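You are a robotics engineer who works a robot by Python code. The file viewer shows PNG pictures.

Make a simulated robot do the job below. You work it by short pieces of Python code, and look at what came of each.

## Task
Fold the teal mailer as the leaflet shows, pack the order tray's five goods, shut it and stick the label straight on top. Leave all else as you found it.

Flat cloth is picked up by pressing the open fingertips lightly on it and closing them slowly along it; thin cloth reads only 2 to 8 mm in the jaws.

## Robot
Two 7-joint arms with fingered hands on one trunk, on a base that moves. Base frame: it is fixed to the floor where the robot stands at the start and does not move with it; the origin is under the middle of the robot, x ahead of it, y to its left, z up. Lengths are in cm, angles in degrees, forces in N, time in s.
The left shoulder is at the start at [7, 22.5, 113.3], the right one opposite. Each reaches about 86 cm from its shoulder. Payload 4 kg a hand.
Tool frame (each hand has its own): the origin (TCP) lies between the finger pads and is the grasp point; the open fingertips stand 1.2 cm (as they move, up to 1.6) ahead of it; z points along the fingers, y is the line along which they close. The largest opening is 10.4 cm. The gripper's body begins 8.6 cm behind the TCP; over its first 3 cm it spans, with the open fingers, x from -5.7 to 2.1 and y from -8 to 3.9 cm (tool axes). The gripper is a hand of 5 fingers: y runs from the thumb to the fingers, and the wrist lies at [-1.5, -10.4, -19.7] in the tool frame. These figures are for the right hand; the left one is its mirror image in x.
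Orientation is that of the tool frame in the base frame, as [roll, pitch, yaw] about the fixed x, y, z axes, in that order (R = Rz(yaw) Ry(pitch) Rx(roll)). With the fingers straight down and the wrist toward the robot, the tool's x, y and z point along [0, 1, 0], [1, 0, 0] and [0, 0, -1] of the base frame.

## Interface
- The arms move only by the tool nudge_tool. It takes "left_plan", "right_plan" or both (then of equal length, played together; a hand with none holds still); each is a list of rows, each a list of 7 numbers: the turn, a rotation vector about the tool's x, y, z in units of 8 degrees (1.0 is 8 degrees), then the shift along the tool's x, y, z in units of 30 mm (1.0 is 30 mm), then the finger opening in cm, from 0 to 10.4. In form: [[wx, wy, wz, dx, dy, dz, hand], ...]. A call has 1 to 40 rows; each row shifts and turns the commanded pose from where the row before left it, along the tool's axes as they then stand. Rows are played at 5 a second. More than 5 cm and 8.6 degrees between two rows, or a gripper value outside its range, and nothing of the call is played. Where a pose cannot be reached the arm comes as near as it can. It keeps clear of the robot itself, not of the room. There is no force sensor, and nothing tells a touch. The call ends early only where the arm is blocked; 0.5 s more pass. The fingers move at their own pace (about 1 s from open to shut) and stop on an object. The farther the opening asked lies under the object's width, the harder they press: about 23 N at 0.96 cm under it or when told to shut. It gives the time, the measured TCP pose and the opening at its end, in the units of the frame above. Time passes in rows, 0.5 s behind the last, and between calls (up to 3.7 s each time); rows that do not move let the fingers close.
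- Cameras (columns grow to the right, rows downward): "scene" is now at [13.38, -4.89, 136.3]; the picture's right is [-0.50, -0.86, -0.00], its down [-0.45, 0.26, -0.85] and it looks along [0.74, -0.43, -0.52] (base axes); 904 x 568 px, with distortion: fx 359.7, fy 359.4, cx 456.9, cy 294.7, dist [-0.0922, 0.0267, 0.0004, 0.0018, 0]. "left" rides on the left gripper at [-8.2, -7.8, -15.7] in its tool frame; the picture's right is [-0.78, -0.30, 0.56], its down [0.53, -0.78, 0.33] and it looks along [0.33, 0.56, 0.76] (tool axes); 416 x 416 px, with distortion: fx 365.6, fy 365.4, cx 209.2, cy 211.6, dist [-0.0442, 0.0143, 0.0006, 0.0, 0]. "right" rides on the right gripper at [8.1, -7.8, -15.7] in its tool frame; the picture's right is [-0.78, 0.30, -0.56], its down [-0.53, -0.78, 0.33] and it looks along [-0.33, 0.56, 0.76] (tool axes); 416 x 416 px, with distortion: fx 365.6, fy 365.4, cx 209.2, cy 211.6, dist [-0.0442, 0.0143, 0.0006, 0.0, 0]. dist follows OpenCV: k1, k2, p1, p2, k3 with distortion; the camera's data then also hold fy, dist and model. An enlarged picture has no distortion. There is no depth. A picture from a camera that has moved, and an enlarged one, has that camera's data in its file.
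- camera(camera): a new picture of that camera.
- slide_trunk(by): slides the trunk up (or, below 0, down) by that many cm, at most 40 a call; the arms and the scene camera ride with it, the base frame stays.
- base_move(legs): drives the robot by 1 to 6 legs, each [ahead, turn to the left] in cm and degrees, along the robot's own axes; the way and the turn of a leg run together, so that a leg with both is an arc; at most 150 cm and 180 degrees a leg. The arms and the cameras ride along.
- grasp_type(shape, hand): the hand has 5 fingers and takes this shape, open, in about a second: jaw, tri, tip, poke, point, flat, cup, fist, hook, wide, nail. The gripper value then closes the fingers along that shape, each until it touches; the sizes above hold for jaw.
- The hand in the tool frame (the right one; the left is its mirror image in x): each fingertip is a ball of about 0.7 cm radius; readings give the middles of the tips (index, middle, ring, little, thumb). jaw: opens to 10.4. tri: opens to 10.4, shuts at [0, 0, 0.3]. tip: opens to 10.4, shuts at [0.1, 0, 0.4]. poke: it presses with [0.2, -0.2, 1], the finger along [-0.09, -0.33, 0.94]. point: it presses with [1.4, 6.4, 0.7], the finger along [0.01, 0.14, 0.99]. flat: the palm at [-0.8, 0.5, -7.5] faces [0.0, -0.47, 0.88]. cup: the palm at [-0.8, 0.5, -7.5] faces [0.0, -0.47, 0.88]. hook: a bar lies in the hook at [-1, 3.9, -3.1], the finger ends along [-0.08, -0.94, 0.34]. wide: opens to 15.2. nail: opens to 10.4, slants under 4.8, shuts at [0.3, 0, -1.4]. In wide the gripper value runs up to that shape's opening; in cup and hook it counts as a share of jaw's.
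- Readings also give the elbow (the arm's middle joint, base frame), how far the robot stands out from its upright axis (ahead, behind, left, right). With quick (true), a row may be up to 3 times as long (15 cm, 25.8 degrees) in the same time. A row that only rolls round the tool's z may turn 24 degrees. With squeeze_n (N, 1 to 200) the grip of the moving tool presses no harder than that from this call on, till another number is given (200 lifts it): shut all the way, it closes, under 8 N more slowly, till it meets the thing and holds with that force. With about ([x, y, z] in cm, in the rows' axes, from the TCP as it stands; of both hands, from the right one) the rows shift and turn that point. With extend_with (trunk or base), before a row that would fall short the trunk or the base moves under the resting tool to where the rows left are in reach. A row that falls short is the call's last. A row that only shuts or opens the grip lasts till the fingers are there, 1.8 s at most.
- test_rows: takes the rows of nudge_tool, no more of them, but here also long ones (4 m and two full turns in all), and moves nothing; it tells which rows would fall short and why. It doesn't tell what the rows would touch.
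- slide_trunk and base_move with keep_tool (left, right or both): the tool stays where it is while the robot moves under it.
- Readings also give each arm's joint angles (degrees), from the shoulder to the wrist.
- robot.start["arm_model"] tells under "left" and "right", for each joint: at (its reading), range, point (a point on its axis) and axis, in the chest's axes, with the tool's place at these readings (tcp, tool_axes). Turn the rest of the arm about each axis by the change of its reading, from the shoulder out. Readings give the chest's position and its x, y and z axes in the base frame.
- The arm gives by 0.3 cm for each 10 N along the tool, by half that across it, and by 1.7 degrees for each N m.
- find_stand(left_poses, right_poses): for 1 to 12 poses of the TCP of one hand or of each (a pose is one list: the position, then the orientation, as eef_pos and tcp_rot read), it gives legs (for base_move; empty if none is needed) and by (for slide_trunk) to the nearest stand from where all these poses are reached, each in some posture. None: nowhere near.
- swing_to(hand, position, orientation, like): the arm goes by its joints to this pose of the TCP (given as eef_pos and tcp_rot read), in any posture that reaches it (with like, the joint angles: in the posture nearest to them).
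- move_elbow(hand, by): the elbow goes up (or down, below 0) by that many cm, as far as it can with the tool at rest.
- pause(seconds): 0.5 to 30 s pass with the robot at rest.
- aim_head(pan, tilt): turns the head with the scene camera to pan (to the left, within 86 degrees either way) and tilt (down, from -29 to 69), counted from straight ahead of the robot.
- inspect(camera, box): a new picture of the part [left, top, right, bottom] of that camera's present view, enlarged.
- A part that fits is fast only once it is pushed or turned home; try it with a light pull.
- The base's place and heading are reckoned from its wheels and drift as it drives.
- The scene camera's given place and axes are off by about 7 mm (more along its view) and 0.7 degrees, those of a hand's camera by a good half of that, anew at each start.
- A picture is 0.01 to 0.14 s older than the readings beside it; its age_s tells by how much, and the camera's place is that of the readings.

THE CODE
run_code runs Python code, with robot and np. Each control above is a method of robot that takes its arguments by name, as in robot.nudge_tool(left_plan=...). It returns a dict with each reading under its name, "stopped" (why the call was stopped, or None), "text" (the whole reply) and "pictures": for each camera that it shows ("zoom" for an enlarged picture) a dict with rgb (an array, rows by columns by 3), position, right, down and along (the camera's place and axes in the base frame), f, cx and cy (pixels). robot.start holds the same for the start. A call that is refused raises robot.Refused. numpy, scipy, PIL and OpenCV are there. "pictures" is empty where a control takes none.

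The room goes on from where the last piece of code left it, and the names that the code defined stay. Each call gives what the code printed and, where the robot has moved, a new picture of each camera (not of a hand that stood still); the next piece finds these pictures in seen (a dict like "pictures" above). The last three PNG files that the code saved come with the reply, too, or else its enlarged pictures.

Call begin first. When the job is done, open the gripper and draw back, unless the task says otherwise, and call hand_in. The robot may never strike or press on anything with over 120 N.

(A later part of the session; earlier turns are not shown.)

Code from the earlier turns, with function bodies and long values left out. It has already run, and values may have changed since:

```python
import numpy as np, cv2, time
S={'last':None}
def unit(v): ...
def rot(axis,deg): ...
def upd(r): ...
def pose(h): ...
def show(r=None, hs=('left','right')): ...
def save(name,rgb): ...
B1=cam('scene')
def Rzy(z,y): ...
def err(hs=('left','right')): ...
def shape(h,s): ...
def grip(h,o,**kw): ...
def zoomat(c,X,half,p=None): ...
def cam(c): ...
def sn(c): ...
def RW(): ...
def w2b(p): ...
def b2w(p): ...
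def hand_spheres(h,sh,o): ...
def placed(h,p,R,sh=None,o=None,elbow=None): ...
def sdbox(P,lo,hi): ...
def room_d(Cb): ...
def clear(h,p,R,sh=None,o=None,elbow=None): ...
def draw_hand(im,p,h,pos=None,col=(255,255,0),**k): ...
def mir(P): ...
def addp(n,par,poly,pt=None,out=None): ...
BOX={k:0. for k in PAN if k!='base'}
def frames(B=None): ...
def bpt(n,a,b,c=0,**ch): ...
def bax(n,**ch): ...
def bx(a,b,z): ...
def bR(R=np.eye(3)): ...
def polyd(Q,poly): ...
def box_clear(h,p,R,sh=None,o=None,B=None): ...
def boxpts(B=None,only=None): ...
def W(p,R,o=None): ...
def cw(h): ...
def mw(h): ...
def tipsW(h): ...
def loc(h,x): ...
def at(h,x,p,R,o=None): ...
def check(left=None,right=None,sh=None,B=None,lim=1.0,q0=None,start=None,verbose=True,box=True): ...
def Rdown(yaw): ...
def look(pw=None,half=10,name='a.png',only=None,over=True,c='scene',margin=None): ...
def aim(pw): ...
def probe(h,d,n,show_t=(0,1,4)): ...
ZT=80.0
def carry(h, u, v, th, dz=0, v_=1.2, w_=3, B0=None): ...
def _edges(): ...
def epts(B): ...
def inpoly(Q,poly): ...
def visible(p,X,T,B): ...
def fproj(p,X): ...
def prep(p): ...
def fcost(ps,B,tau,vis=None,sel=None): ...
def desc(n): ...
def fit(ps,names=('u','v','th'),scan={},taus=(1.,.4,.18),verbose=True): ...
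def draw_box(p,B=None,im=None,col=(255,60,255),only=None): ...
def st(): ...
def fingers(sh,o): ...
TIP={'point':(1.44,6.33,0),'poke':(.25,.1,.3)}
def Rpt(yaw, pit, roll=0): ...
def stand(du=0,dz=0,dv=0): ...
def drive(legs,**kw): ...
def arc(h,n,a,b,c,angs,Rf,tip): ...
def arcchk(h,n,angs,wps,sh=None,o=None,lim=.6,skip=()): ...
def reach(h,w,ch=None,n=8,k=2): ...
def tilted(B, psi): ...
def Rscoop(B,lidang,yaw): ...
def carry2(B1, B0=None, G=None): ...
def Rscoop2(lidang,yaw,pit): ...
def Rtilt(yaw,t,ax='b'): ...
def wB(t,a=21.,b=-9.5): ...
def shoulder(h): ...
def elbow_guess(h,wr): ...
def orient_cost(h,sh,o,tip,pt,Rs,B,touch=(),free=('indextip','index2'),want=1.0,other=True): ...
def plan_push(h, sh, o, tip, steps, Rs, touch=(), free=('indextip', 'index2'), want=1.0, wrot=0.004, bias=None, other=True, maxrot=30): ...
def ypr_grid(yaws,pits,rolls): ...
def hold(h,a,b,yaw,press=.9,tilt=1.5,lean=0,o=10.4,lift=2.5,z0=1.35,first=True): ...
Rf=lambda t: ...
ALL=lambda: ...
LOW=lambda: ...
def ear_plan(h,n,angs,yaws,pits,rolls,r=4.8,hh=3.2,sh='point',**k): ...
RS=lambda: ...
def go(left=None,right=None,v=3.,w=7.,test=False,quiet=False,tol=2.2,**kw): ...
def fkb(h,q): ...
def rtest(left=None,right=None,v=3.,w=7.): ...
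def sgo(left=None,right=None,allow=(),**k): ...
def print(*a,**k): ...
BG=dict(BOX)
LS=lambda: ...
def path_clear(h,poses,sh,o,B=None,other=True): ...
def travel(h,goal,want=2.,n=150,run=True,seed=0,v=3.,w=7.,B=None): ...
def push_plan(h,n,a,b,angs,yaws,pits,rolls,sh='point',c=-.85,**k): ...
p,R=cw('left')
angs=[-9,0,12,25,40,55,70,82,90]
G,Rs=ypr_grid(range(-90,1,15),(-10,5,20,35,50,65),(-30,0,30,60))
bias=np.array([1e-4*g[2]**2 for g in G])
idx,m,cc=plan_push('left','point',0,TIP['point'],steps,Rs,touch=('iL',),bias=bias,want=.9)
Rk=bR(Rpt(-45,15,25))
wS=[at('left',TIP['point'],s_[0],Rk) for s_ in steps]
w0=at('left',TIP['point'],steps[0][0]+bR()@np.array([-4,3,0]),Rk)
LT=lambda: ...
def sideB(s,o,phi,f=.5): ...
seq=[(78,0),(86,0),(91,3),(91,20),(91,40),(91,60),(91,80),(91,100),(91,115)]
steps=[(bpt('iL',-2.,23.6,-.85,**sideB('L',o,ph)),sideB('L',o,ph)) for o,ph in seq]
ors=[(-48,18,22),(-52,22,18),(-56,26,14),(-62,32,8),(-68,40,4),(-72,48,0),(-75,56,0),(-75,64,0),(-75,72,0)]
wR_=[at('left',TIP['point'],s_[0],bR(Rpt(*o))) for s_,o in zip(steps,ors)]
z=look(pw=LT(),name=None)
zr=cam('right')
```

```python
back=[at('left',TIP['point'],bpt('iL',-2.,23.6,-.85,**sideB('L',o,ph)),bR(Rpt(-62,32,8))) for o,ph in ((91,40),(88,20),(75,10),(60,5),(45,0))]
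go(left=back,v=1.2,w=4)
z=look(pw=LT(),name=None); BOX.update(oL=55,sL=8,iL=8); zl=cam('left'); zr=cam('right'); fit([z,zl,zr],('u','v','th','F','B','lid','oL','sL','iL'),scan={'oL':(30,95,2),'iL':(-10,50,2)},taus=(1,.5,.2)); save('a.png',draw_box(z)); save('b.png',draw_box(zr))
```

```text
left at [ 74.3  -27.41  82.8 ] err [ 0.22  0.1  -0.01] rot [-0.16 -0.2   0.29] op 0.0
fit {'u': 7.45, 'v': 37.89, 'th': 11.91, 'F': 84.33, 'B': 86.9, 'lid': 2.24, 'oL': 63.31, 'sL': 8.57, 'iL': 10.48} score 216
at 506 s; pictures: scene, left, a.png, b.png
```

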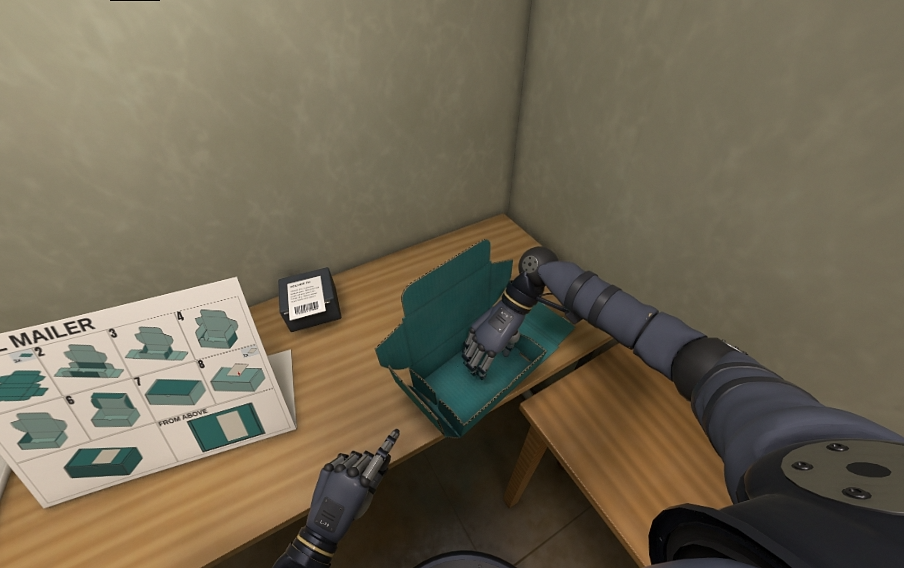

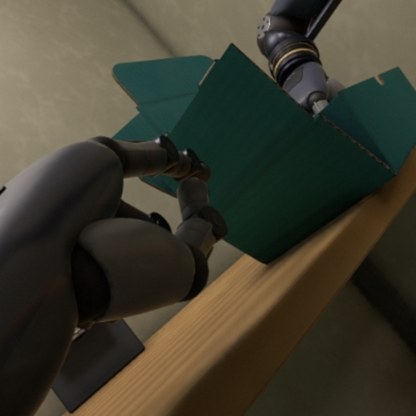

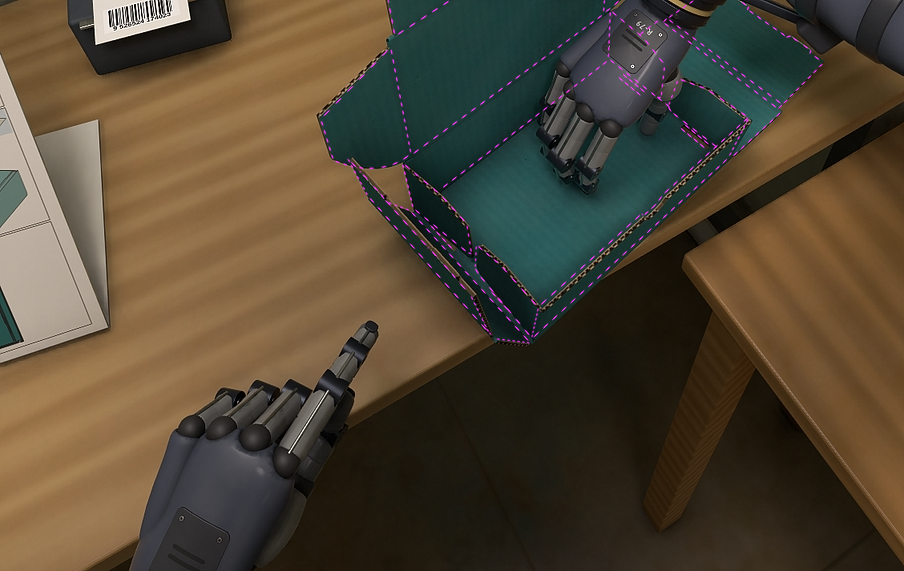

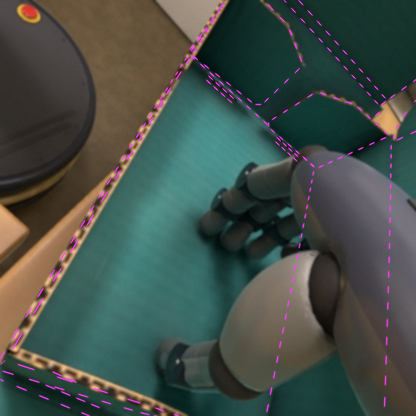

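```python
def jawroll(h,s,o,ph,ht=None,gam=32,op=6.,a0=-1.,rb=23.5):
    sg=1 if s=='L' else -1; B=sideB(s,o,ph); c=-.82-.22*np.exp(-((o+ph+gam*(ht is None)*.6-185)/35)**2)
    Pf=bpt('i'+s,a0,sg*rb,c,**B); inw=bR()@np.array([0,-sg,0]); up=np.array([0,0,1.])
    if ht is None: y=inw*np.cos(np.radians(gam))+up*np.sin(np.radians(gam)); Pt=Pf-y*(op+1.45)
    else: Pt=bpt('o'+s,a0,sg*(11.4+ht),-.84,**B); y=unit(Pf-Pt); op=np.linalg.norm(Pf-Pt)-1.45
    zt=inw*(y@up)-up*(y@inw)
    return W((Pf+Pt)/2-zt*.33,Rzy(zt,y),float(max(op,0))),B
SEQ=[(52,15,None),(64,17,None),(77,18,None),(88,20,None),(90.5,38,None),(90.5,56,None),(90.5,73,None),(90.5,90,5.0),(90.5,110,4.4),(90.5,128,3.7),(90.5,145,3.1),(90.5,160,2.7),(90.5,172,2.5),(90.5,180,2.5)]
shape('left','jaw'); grip('left',6)
WJ=[jawroll('left','L',*q) for q in SEQ]
for q,(w,B) in zip(SEQ,WJ):
    d=box_clear('left',w[0],w[1],o=w[2],B=B); d.update(clear('left',w[0],w[1],o=w[2])); print(q,'op %.1f'%w[2],'gam %.0f'%np.degrees(np.arcsin(w[1][2,1])),{k:(round(v[0],1),v[1]) for k,v in d.items() if v[0]<.7})
check(left=[w for w,B in WJ],box=False)
```

```text
left jaw open 9.56 tips [[-0.59, 5.95, 0.31], [1.09, 5.46, 0.51], [2.69, 4.8, 0.18], [4.33, 4.85, -1.44], [-0.73, -2.8, 0.69]]
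left open 5.49 tips [[-0.61, 3.68, 0.36], [1.08, 3.83, 0.41], [2.82, 3.83, 0.0], [4.31, 3.91, -1.32], [-0.38, -2.9, 0.2]]
(52, 15, None) op 6.0 gam 32 {'iL': (-0.4, 'middle2')}
(64, 17, None) op 6.0 gam 32 {'iL': (-0.0, 'middle2')}
(77, 18, None) op 6.0 gam 32 {'iL': (0.0, 'middletip')}
(88, 20, None) op 6.0 gam 32 {'iL': (0.0, 'middletip')}
(90.5, 38, None) op 6.0 gam 32 {'iL': (0.1, 'middletip')}
(90.5, 56, None) op 6.0 gam 32 {'iL': (0.1, 'middletip')}
(90.5, 73, None) op 6.0 gam 32 {'iL': (0.2, 'middletip')}
(90.5, 90, 5.0) op 5.3 gam 30 {'eFL': (0.4, 'thumbtip'), 'oL': (0.1, 'thumbtip'), 'iL': (0.2, 'middletip')}
(90.5, 110, 4.4) op 4.9 gam 20 {'eFL': (0.4, 'thumbtip'), 'oL': (0.1, 'thumbtip'), 'iL': (0.2, 'middletip')}
(90.5, 128, 3.7) op 4.3 gam 14 {'eFL': (0.4, 'thumbtip'), 'oL': (0.1, 'thumbtip'), 'iL': (0.1, 'middletip')}
(90.5, 145, 3.1) op 3.4 gam 9 {'eFL': (0.4, 'thumbtip'), 'oL': (0.1, 'thumbtip'), 'iL': (0.0, 'middletip')}
(90.5, 160, 2.7) op 2.4 gam 4 {'eFL': (0.4, 'thumbtip'), 'oL': (0.1, 'thumbtip'), 'iL': (0.0, 'middletip')}
(90.5, 172, 2.5) op 1.5 gam 1 {'eFL': (0.4, 'thumbtip'), 'eBL': (0.4, 'middletip'), 'oL': (0.1, 'thumbtip'), 'iL': (0.0, 'middletip')}
(90.5, 180, 2.5) op 0.9 gam -4 {'eFL': (0.3, 'indextip'), 'eBL': (-0.1, 'ringtip'), 'oL': (0.1, 'thumbtip'), 'iL': (0.0, 'middletip')}
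 chk left n 23 ikerr 0.0 margin 26 {'table': (0.0, 'thumbtip', 0)}
at 508 s; pictures: scene, left
```

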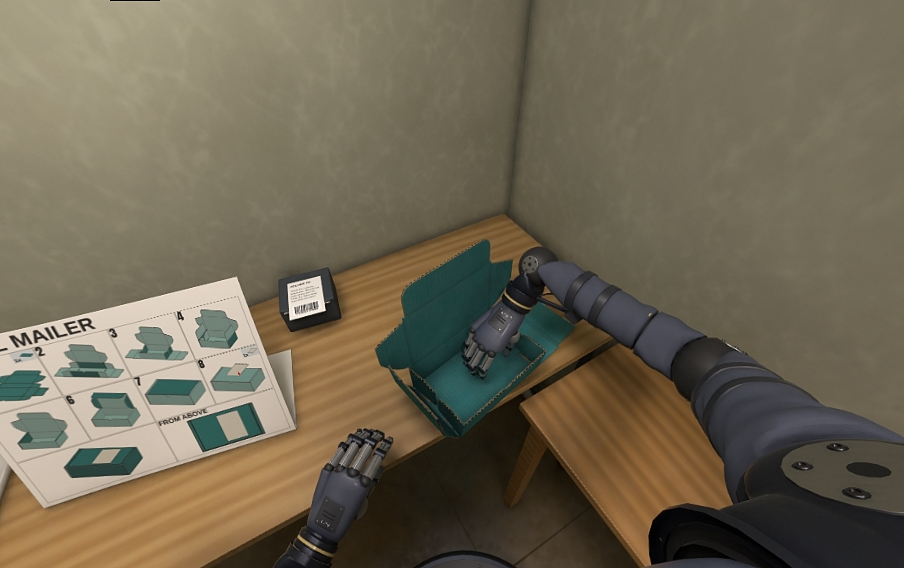

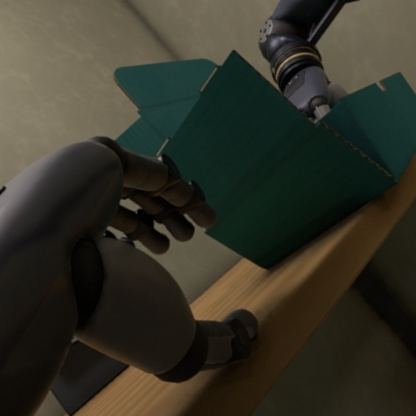

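```python
p,R=cw('left'); go(left=W(p+[0,1,4],R)); print(S['last']['left_fingertips'])
travel('left',WJ[0][0],want=1.5)
sgo(left=[w for w,B in WJ[1:9]],v=.7,w=3,verbose=False); print(S['last']['left_fingertips'])
z=look(pw=LT(),name=None); BOX.update(oL=90,sL=55,iL=55); zl=cam('left'); zr=cam('right'); fit([z,zl,zr],('u','v','th','F','B','lid','oL','sL','iL'),scan={'iL':(20,100,2)},taus=(1,.5,.2)); save('a.png',z['rgb']); show()
```

```text
left at [ 74.03 -26.44  86.93] err [0.13 0.08 0.12] rot [0.05 0.02 0.42] op 6.45
[[-0.61, 3.68, 0.36], [1.15, 3.72, 0.38], [2.82, 3.74, 0.03], [4.34, 4.0, -1.2], [0.22, -4.23, 0.3]]
 travel left cost 0.1 lack -1.0 goal clr [2.5 5.3 9.  9.  9. ]
  left at [ 75.76 -29.6   88.32] err [0.13 0.15 0.1 ] rot [-0.02 -0.22  0.49] op 6.02
  left at [ 80.52 -41.23  86.28] err [0.19 0.1  0.39] rot [-0.43 -0.61  0.39] op 4.95
[[-0.69, 3.07, 0.38], [1.08, 3.21, 0.42], [2.82, 3.22, -0.01], [4.3, 3.41, -1.25], [0.05, -3.35, 0.32]]
fit {'u': 7.33, 'v': 37.76, 'th': 12.48, 'F': 86.04, 'B': 85.93, 'lid': 1.83, 'oL': 90.23, 'sL': 54.93, 'iL': 51.69} score 185
t 518.1 stopped: None base [37.49, -29.62, -0.2] chest [37.36, -29.77, 125.1]
  left [80.52, -41.23, 86.28] [159.2, -0.4, 22.5] open 4.95 jaw q [56.4, 24.6, -95.4, 102.6, 23.4, -25.9, 37.6] elb [69.8, 4.22, 107.81]
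  right [85.84, -53.6, 81.34] [179.7, 2.0, -157.9] open 6.3 jaw q [36.3, 39.4, -43.0, 75.1, 88.8, -86.1, -95.6] elb [61.44, -72.53, 104.88]
at 518 s; pictures: scene, right, left, a.png
```

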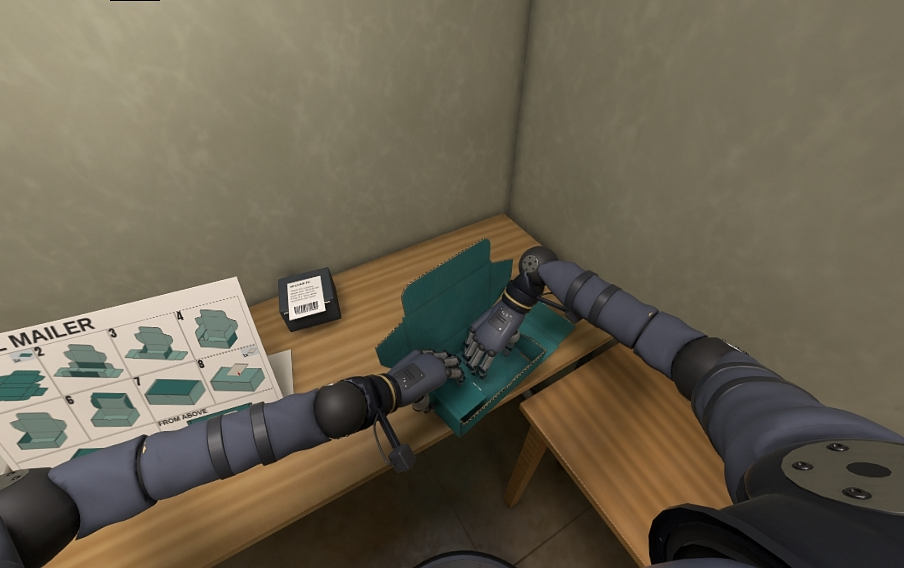

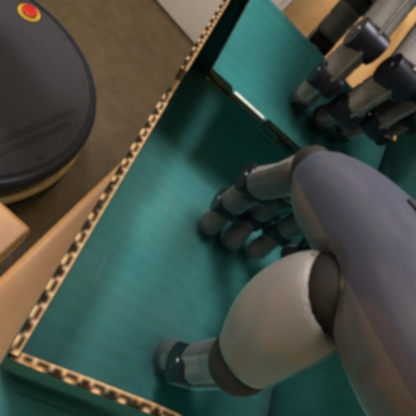

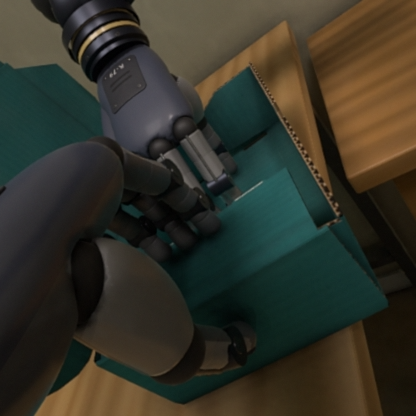

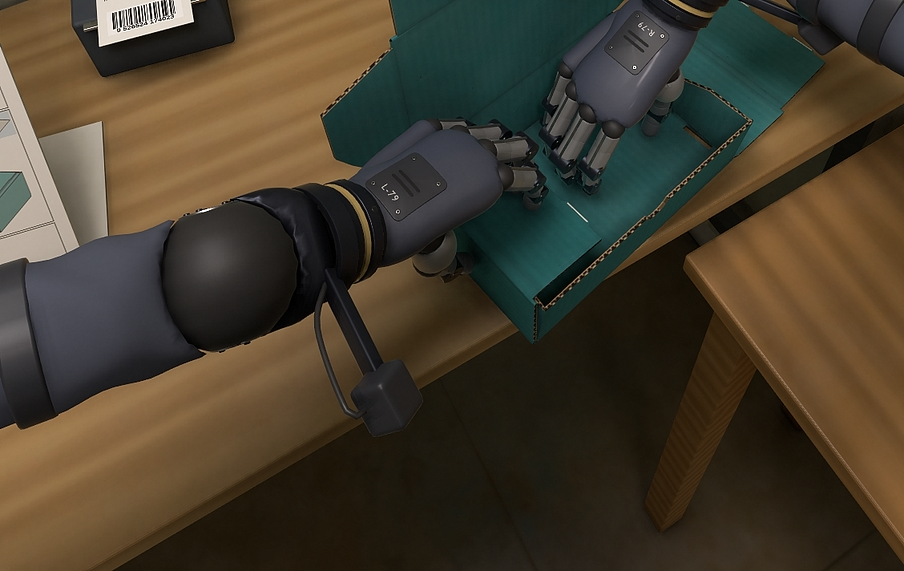

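```python
go(left=[w for w,B in WJ[9:12]],v=.5,w=2.5); print(S['last']['left_fingertips'])
z=look(pw=LT(),name=None); BOX.update(oL=90,sL=80,iL=78); zl=cam('left'); zr=cam('right'); fit([z,zl,zr],('u','v','th','F','B','lid','oL','sL','iL'),scan={'iL':(40,100,2)},taus=(1,.5,.2)); save('a.png',z['rgb'])
save('b.png',zoomat('right',w2b(np.array([bx(-7,11,0),bx(7,11,0),bx(-7,11,7),bx(0,6,0)])),10)['rgb']); err()
```

```text
left at [ 80.19 -40.36  83.54] err [0.24 0.03 0.27] rot [-0.19 -0.3   0.59] op 3.23
[[-0.55, 2.18, 0.27], [1.1, 2.4, 0.29], [2.81, 2.39, -0.04], [4.28, 2.12, -1.19], [-0.07, -1.98, 0.2]]
fit {'u': 7.33, 'v': 37.74, 'th': 12.0, 'F': 85.7, 'B': 85.35, 'lid': 2.55, 'oL': 91.01, 'sL': 79.71, 'iL': 73.67} score 163
  left at [ 80.19 -40.36  83.54] err [0.24 0.03 0.27] rot [-0.19 -0.3   0.59] op 3.23
  right at [ 85.82 -53.64  81.34] err [-0.08  0.07  0.89] rot [-1.2  -0.49 -0.23] op 6.2
at 521 s; pictures: scene, right, left, a.png, b.png
```

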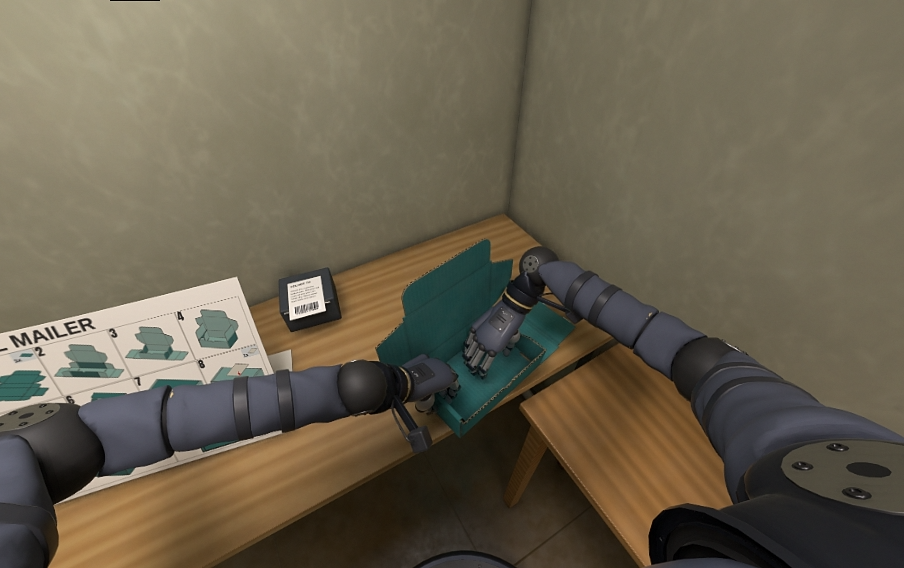

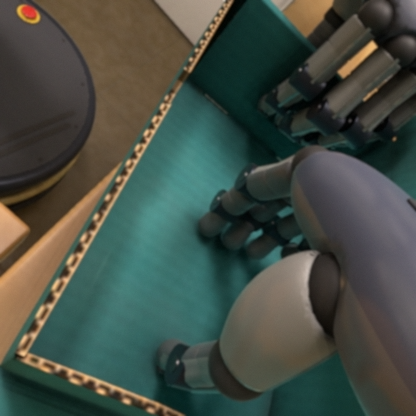

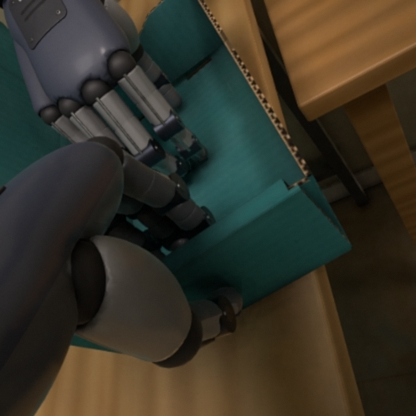

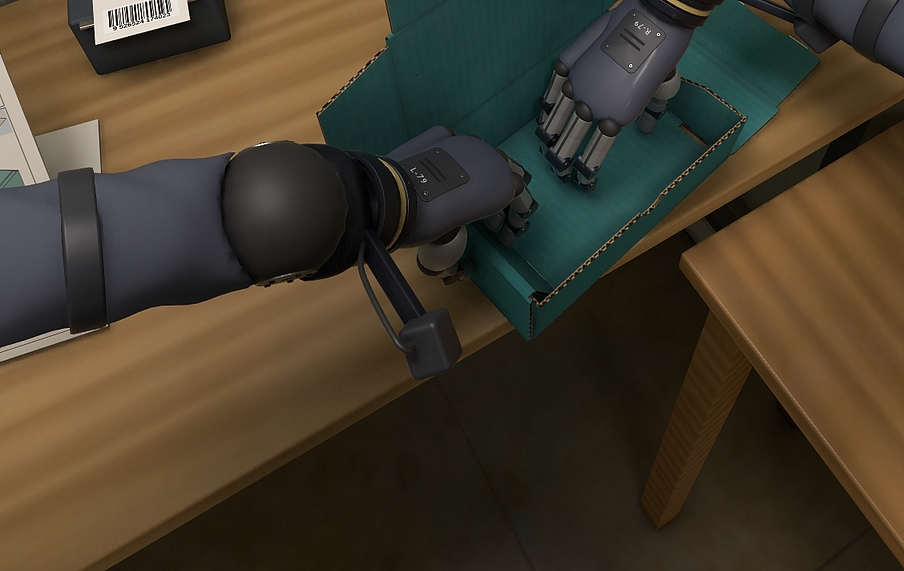

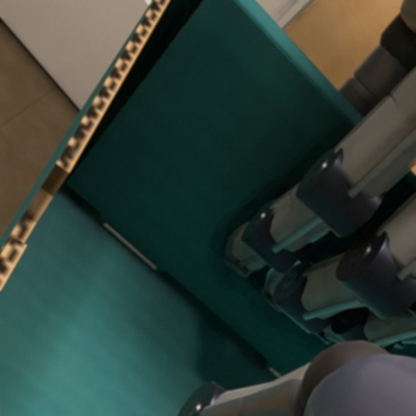

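```python
go(left=[w for w,B in WJ[12:]],v=.4,w=2); print(S['last']['left_fingertips'])
grip('left',0); upd(robot.pause(seconds=.7)); print(S['last']['left_opening'])
z=look(pw=LT(),name=None); BOX.update(oL=90,sL=88,iL=86); zl=cam('left'); zr=cam('right'); fit([z,zl,zr],('u','v','th','F','B','lid','oL','sL','iL'),scan={'iL':(60,100,2)},taus=(.5,.2)); save('a.png',z['rgb'])
save('b.png',zoomat('right',w2b(np.array([bx(-7,11,0),bx(7,11,0),bx(-7,11,7),bx(0,6,0)])),10)['rgb']); err()
```

```text
left at [ 79.99 -39.94  83.33] err [ 0.3  -0.21  0.49] rot [-0.76 -0.53  0.49] op 1.96
[[-0.6, 1.46, 0.27], [1.0, 1.6, 0.24], [2.72, 1.63, 0.03], [4.26, 1.44, -1.22], [-0.08, -1.15, 0.14]]
left open 1.93 tips [[-0.6, 1.46, 0.27], [0.96, 1.59, 0.22], [2.79, 1.38, -0.1], [4.26, 1.44, -1.22], [-0.1, -1.17, 0.14]]
1.87
fit {'u': 7.34, 'v': 37.86, 'th': 12.42, 'F': 86.13, 'B': 85.52, 'lid': 2.64, 'oL': 89.57, 'sL': 88.4, 'iL': 74.44} score 167
  left at [ 80.02 -39.89  83.42] err [ 0.33 -0.16  0.58] rot [-0.63 -0.58  0.29] op 1.87
  right at [ 85.85 -53.61  81.32] err [-0.05  0.1   0.87] rot [-0.94 -0.6  -0.22] op 6.13
at 526 s; pictures: scene, left, a.png, b.png
```

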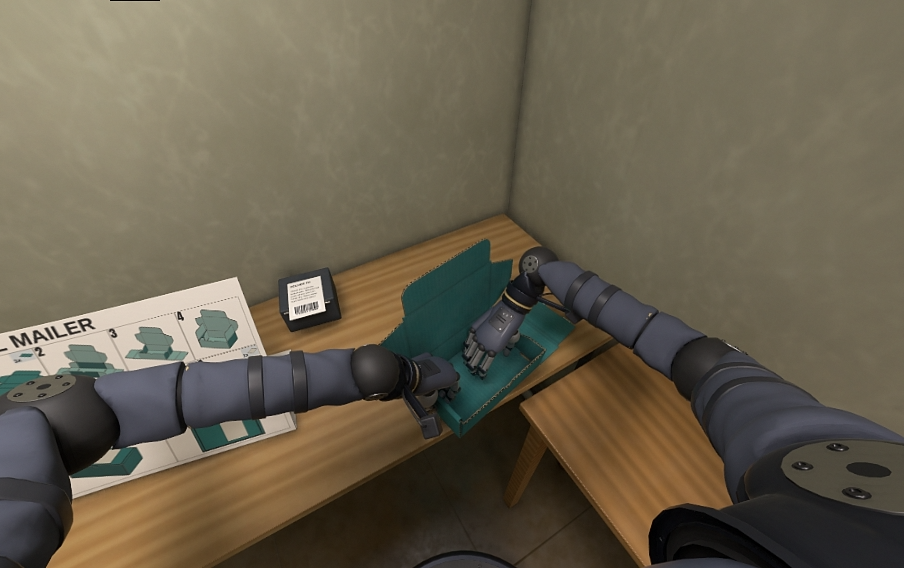

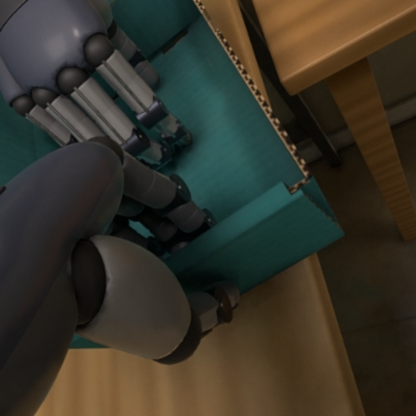

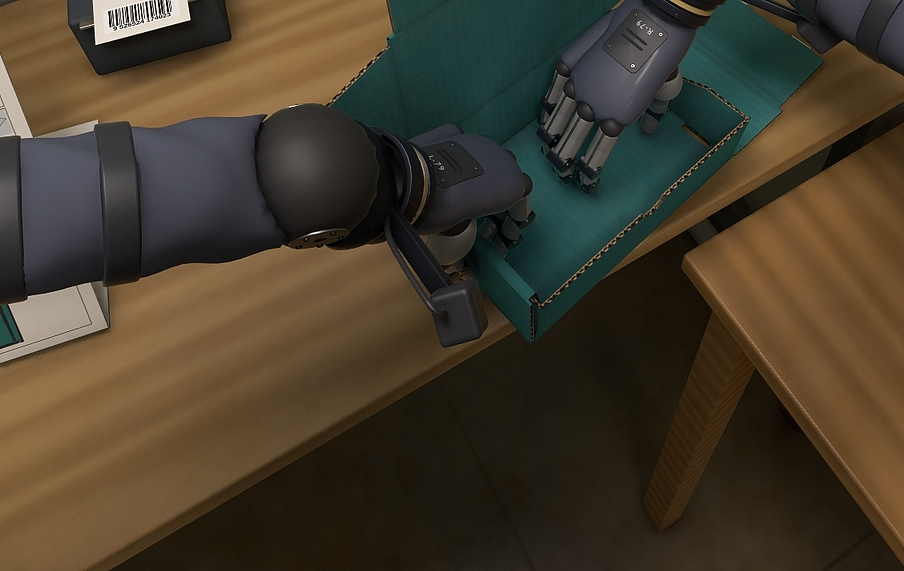

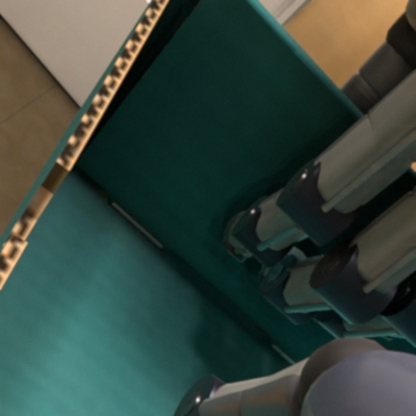

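```python
def toB(P): return (np.array(P)-[BOX['u'],BOX['v'],ZT])@bR()
print(toB(tipsW('left')))
p,R=cw('left'); go(left=W(p+[0,0,.6],R),v=.3); print(toB(tipsW('left')))
grip('left',0,squeeze_n=40); upd(robot.pause(seconds=1)); print(S['last']['left_opening']); print(toB(tipsW('left'))); err()
zz=zoomat('right',w2b(np.array([bx(-7,11,0),bx(3,11,0),bx(-7,11,3),bx(0,8,0)])),6); save('b.png',zz['rgb'])
```

```text
[[-1.13  9.29  3.06]
 [ 0.48  9.23  3.14]
 [ 2.25  9.33  3.45]
 [ 3.72  9.2   4.57]
 [-0.63 11.91  3.35]]
  left at [ 79.91 -39.43  83.43] err [ 0.22  0.3  -0.01] rot [-0.2  -0.3   0.49] op 1.29
[[-1.07 10.06  3.02]
 [ 0.71 10.07  3.12]
 [ 2.25  9.84  3.48]
 [ 3.7   9.94  4.56]
 [-0.48 11.93  3.4 ]]
left open 0.93 tips [[-0.39, 0.99, 0.29], [1.14, 1.03, 0.35], [2.68, 1.12, 0.03], [4.24, 1.06, -1.2], [0.0, -0.69, 0.12]]
0.91
[[-0.91  9.97  3.17]
 [ 0.62  9.93  3.11]
 [ 2.16  9.81  3.43]
 [ 3.71  9.79  4.66]
 [-0.52 11.64  3.46]]
  left at [ 79.95 -39.69  83.53] err [0.26 0.04 0.09] rot [-0.33 -0.24  0.29] op 0.91
  right at [ 85.7  -53.8   81.49] err [-0.2  -0.09  1.04] rot [-0.45  0.03 -0.09] op 5.85
at 529 s; pictures: scene, left, b.png
```

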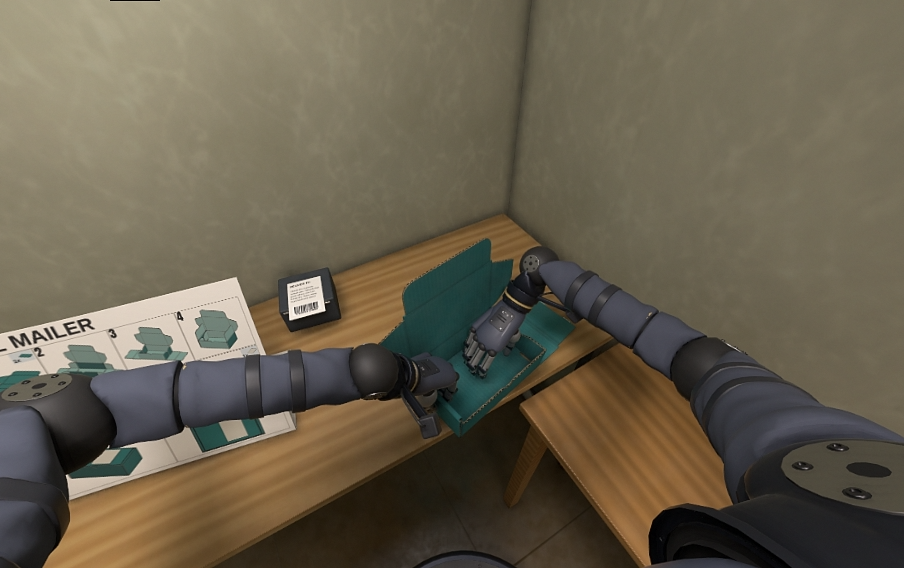

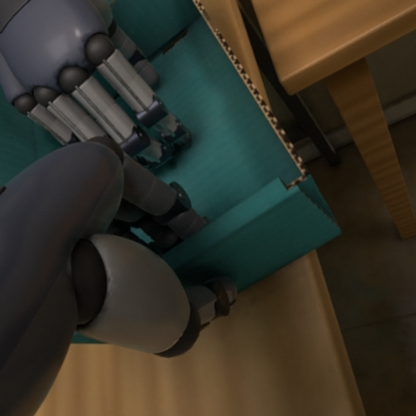

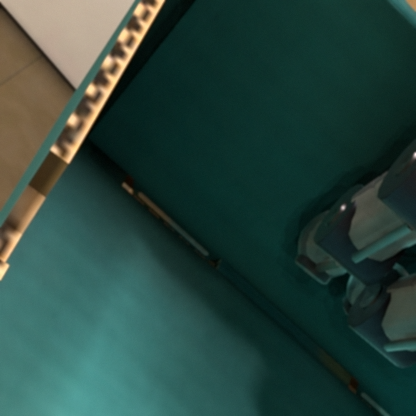

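```python
grip('left',1.5,squeeze_n=200); grip('left',4)
p,R=cw('left'); go(left=[W(p+[0,0,7],R),W(p+bR()@np.array([-2,8,11]),R)],v=1.5)
z=look(pw=LT(),name=None); BOX.update(oL=90,sL=90,iL=90); zl=cam('left'); zr=cam('right'); fit([z,zl,zr],('u','v','th','F','B','lid','oL','sL','iL'),taus=(.5,.2)); save('a.png',z['rgb'])
zz=zoomat('right',w2b(np.array([bx(-7,11,0),bx(7,11,0),bx(-7,11,7),bx(0,8,0)])),6); save('b.png',zz['rgb'])
```

```text
left open 1.61 tips [[-0.46, 1.4, 0.35], [1.01, 1.26, 0.29], [2.71, 1.47, -0.05], [4.24, 1.37, -1.24], [0.03, -1.11, 0.2]]
left open 4.02 tips [[-0.46, 2.67, 0.33], [1.17, 2.73, 0.41], [2.73, 2.67, 0.07], [4.36, 2.85, -1.19], [-0.01, -2.8, 0.27]]
  left at [ 74.84 -32.95  94.51] err [0.08 0.17 0.07] rot [-0.39 -0.37  0.29] op 4.02
fit {'u': 7.48, 'v': 37.62, 'th': 11.99, 'F': 86.12, 'B': 86.06, 'lid': 2.92, 'oL': 89.91, 'sL': 90.01, 'iL': 90.2} score 206
at 535 s; pictures: scene, left, a.png, b.png
```

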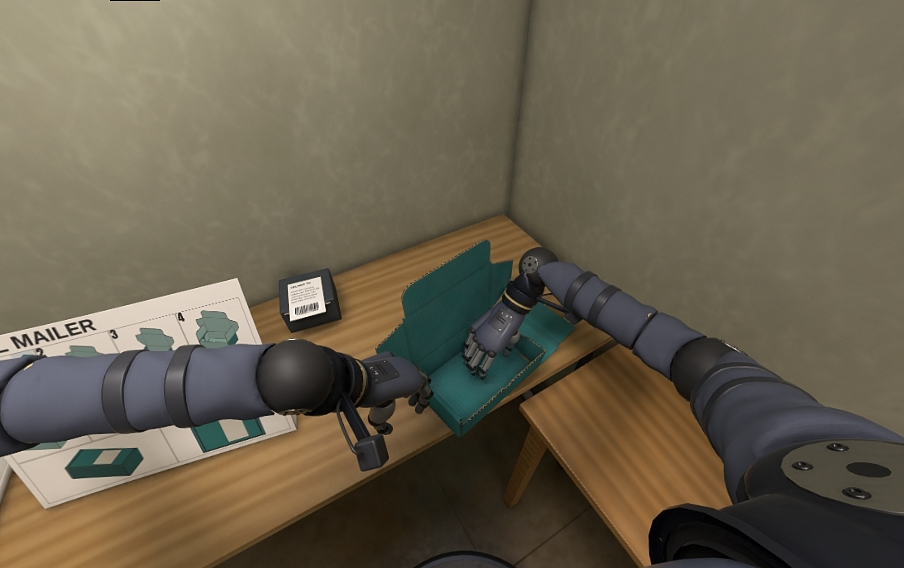

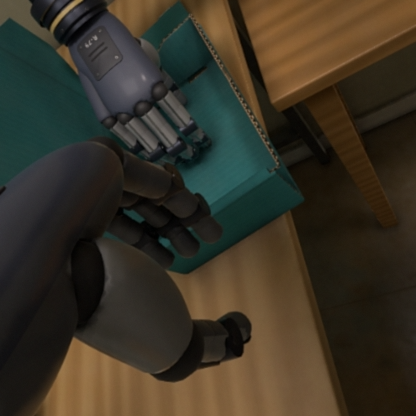

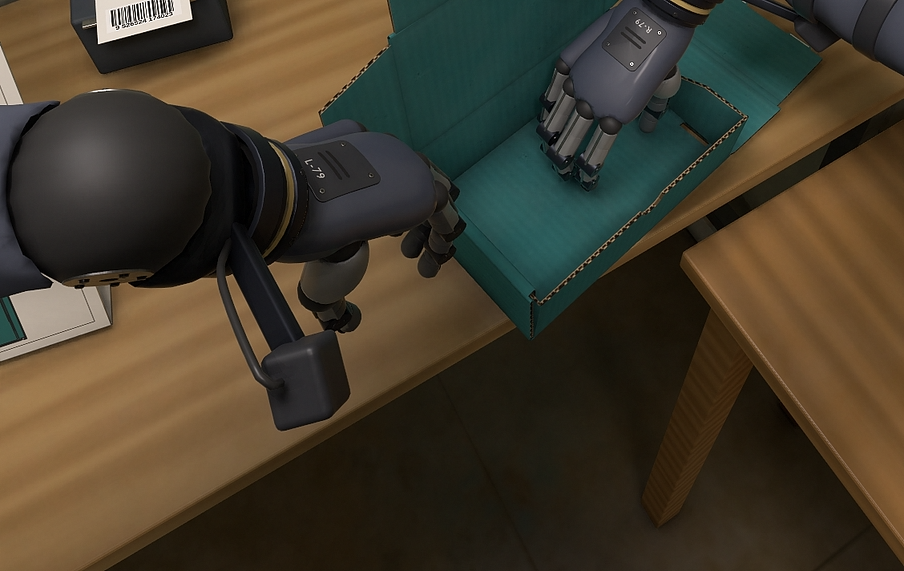

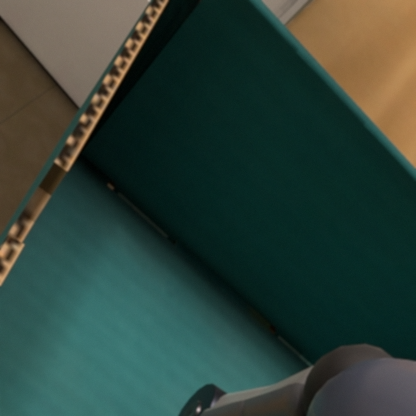

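```python
BOX.update(oL=90,sL=90,iL=90)
p,R=cw('right'); go(right=[W(p+[0,0,2],R),W(p+[-1,0,10],R)],v=1.5)
travel('right',at('right',(0,0,0),[2,14,97],Rpt(35,65)))
gl=at('left',(0,0,0),bx(-1,11.05,3.2),bR(Rdown(-90)),4)
travel('left',at('left',(0,0,0),bx(-1,11.05,10),bR(Rdown(-90)),4),want=1.5)
z=look(pw=ALL(),name=None); fit([z,cam('left')],('u','v','th','F','B','lid','eFR','eBR'),taus=(.5,.2))
sgo(left=at('left',(0,0,0),bx(-1,11.05,3.2),bR(Rdown(-90)),4),v=1.5)
grip('left',0,squeeze_n=18)
BG=dict(BOX); GP=cw('left')
B1=dict(BG,u=11,v=48,th=-11,z=.1)
sgo(left=[carry2(dict(BG,z=.1)),carry2(B1)],v=1,w=3,verbose=False); BOX.update(u=11,v=48,th=-8)
z=look(pw=ALL(),name=None); fit([z,cam('left')],('u','v','th','F','B','lid','eFR','eBR'),taus=(2,1,.5,.2)); save('a.png',draw_box(z))
```

```text
right at [ 84.73 -54.13  90.44] err [-0.19 -0.24 -0.01] rot [-0.21  0.24  0.02] op 6.12
 goal [ 9.    9.   -2.91  9.    9.  ] 0.0
Traceback (most recent call last):
  File "code93", line 4, in <module>
    travel('right',at('right',(0,0,0),[2,14,97],Rpt(35,65)))
    ~~~~~~^^^^^^^^^^^^^^^^^^^^^^^^^^^^^^^^^^^^^^^^^^^^^^^^^^
  File "code78", line 23, in travel
    if m0[1,:4].min()<-.3 or pen0[1]>12: print(' goal',m0[1],pen0[1]); raise Stop('bad goal')
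                                                                       ^^^^^^^^^^^^^^^^^^^^^^
Stop: bad goal
at 537 s; pictures: scene, right
```

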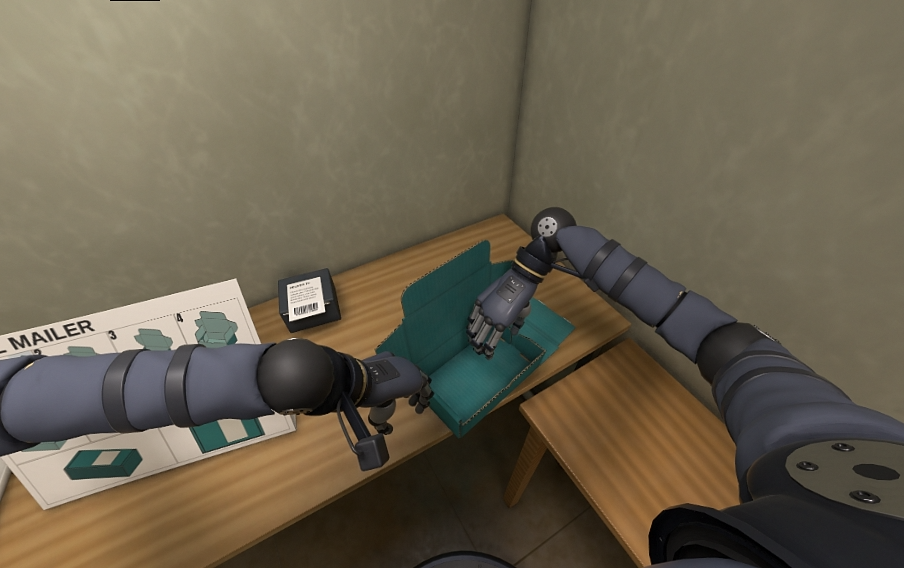

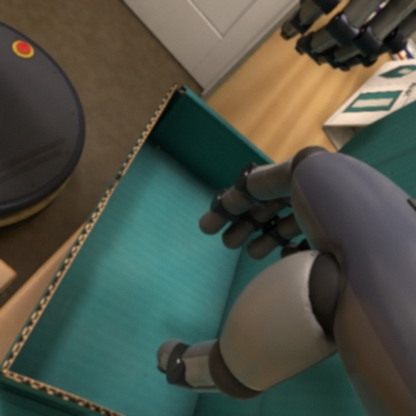

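```python
travel('right',at('right',(0,0,0),[0,20,95],Rpt(20,72)))
travel('left',at('left',(0,0,0),bx(-1,11.05,10),bR(Rdown(-90)),4),want=1.5)
z=look(pw=ALL(),name=None); fit([z,cam('left')],('u','v','th','F','B','lid','eFR','eBR'),taus=(.5,.2))
sgo(left=at('left',(0,0,0),bx(-1,11.05,3.2),bR(Rdown(-90)),4),v=1.5)
grip('left',0,squeeze_n=18)
BG=dict(BOX); GP=cw('left')
B1=dict(BG,u=11,v=48,th=-11,z=.1)
sgo(left=[carry2(dict(BG,z=.1)),carry2(B1)],v=1,w=3,verbose=False); BOX.update(u=11,v=48,th=-8)
z=look(pw=ALL(),name=None); fit([z,cam('left')],('u','v','th','F','B','lid','eFR','eBR'),taus=(2,1,.5,.2)); save('a.png',draw_box(z))
```

```text
travel right cost 0.3 lack -1.3 goal clr [8.8 9.  7.6 9.  9. ]
  right at [ 80.21 -68.52  95.33] err [-0.37 -0.05  0.33] rot [-0.36  0.02 -0.4 ] op 6.12
 travel left cost 0.2 lack -1.2 goal clr [2.7 8.7 9.  9.  9. ]
  left at [ 79.88 -39.83  90.19] err [0.16 0.12 0.19] rot [ 0.04 -0.09  0.21] op 4.02
fit {'u': 7.31, 'v': 37.66, 'th': 12.23, 'F': 85.89, 'B': 85.94, 'lid': 2.13, 'eFR': 96.11, 'eBR': 96.92} score 222
 chk left n 4 ikerr 0.0 margin 39 {}
  left at [ 79.77 -39.96  83.3 ] err [ 0.26 -0.    0.1 ] rot [0.18 0.08 0.47] op 4.02
left open 0.31 tips [[-0.56, 0.78, 0.42], [1.06, 0.72, 0.43], [2.74, 0.58, -0.01], [4.2, 0.41, -1.23], [-0.14, -1.11, 0.36]]
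  left at [ 85.69 -27.63  83.43] err [0.09 0.27 0.13] rot [-0.  -0.1  0.4] op 0.28
fit {'u': 12.18, 'v': 48.25, 'th': -4.38, 'F': 85.23, 'B': 84.88, 'lid': 3.36, 'eFR': 94.74, 'eBR': 96.37} score 220
at 549 s; pictures: scene, right, left, a.png
```

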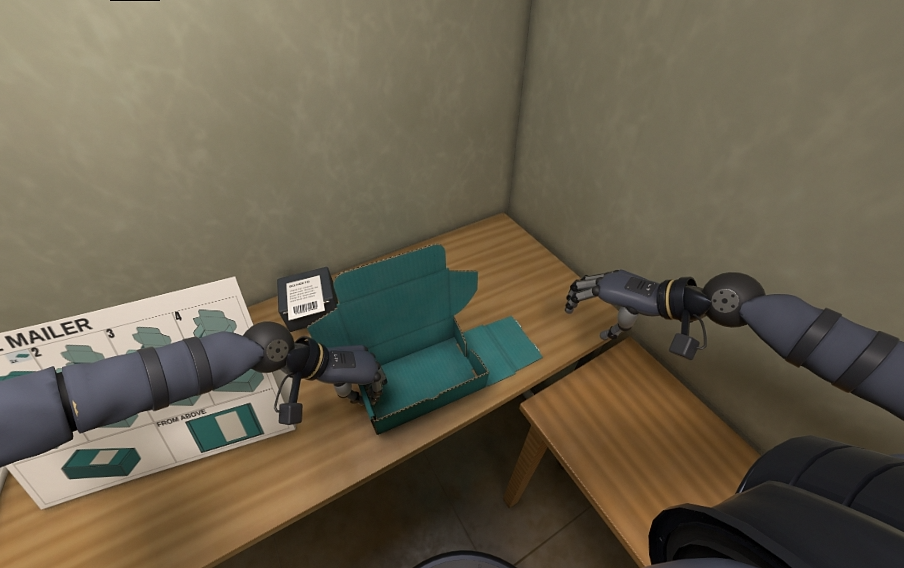

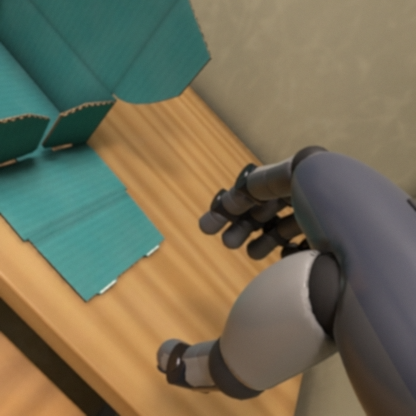

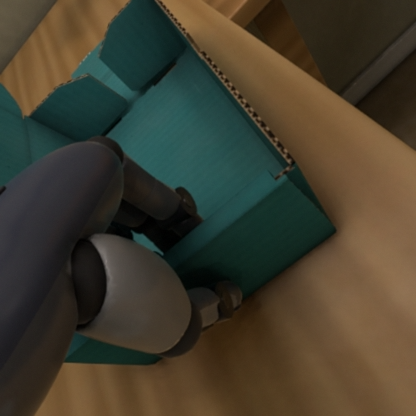

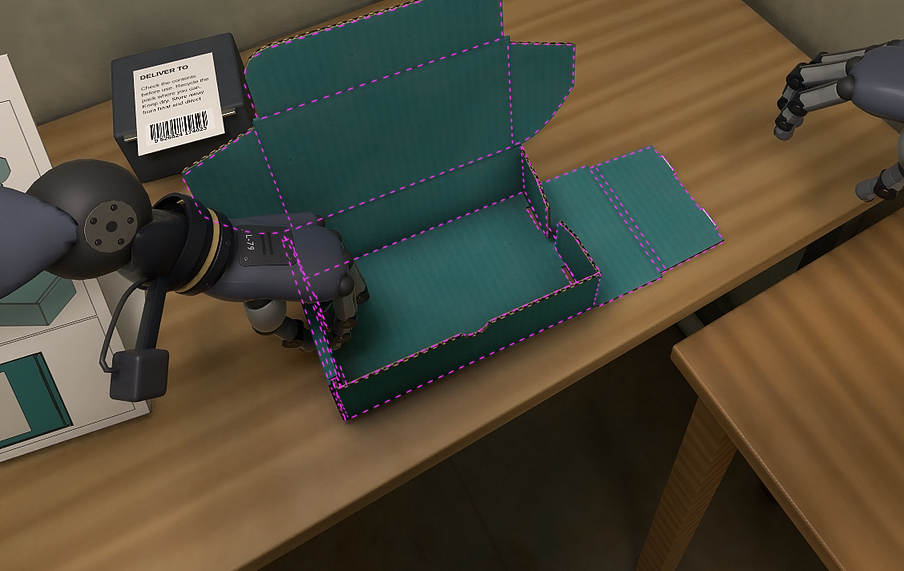

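```python
def Rside(ang,yaw=8,pit=0): # right hand, fingers along +a, palm up at ang=0
    return bR(rot([1,0,0],-ang)@rot([0,0,1],yaw)@rot([0,1,0],pit)@Rzy([1,0,0],[0,0,-1]))
def tiltL(B,psi):
    B=dict(B); d=rot([0,0,1],B['th'])@np.array([0,11.35*(1-np.cos(np.radians(psi))),0]); B.update(u=B['u']+d[0],v=B['v']+d[1],z=11.35*np.sin(np.radians(psi)),rx=-psi); return B
B0=dict(BOX); Bt=tiltL(B0,12); print(bpt('iR',0,-25,**Bt))
pin=bpt('iR',-2,-23.3,-1.2,**Bt); Ri=Rside(15)
w_out=at('right',(0,3,7),pin,Ri); w_in=at('right',(0,3,0),pin,Ri)
for w in (w_out,w_in):
    d=box_clear('right',w[0],w[1],B=Bt); d.update(clear('right',w[0],w[1])); print(reach('right',w),{k:(round(x[0],1),x[1]) for k,x in d.items() if x[0]<3})
travel('right',at('right',(0,3,9),pin+[0,0,1],Ri)); show(hs=['right'])
BG=dict(BOX); GP=cw('left')
sgo(left=[carry2(dict(tiltL(B0,t),z=tiltL(B0,t)['z']+.1)) for t in (7,14,20)],v=1,w=3)
BOX.update(tiltL(B0,12))
z=look(pw=ALL(),name=None); fit([z,cam('left')],('u','v','th','z','rx','ry','oR','B','lid'),taus=(2,1,.5,.2)); save('a.png',draw_box(z)); print(bpt('iR',0,-25),bpt('iR',0,-19))
```

```text
[10.34 24.2  87.45]
[(17, [-13, 73, -38, 127, -20, -44, -110], [-39, 12, 114]), (17, [-24, 67, -23, 127, -15, -41, -121], [-42, 13, 112])] {'iR': (2.0, 'indextip')}
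[(25, [1, 63, -40, 119, -5, -44, -128], [-36, 14, 109]), (25, [12, 67, -54, 119, -9, -45, -118], [-34, 12, 111])] {'oR': (1.3, 'little1'), 'sR': (1.0, 'little1'), 'iR': (0.2, 'index0')}
 travel right cost 0.2 lack -3.1 goal clr [9.  5.1 7.7 9.  9. ]
  right at [ 78.93 -62.66  90.21] err [-0.13 -0.04  0.04] rot [-0.43  0.26  0.11] op 6.12
t 555.3 stopped: None base [37.49, -29.62, -0.2] chest [37.63, -29.95, 125.23]
  right [78.93, -62.66, 90.21] [-92.5, -15.2, -75.7] open 6.12 jaw q [-31.6, 7.1, 19.6, 130.6, 28.8, -50.8, 145.0] elb [28.88, -57.31, 96.3]
 chk left n 3 ikerr 0.0 margin 37 {'eFL': (-0.9, 'index1', 1), 'eBL': (-0.8, 'ringtip', 1), 'oL': (-0.8, 'index2', 2), 'sL': (-0.8, 'index1', 1), 'iL': (-0.8, 'ring2', 2)}
  left at [ 85.79 -26.71  83.58] err [0.3  0.06 0.17] rot [-0.12  0.06  0.2 ] op 0.25
fit {'u': 13.08, 'v': 48.7, 'th': -1.16, 'z': 1.76, 'rx': -10.22, 'ry': 0.52, 'oR': -0.76, 'B': 85.63, 'lid': 1.67} score 206
[12.58 24.2  86.09] [12.7  30.08 85.11]
at 557 s; pictures: scene, right, left, a.png
```

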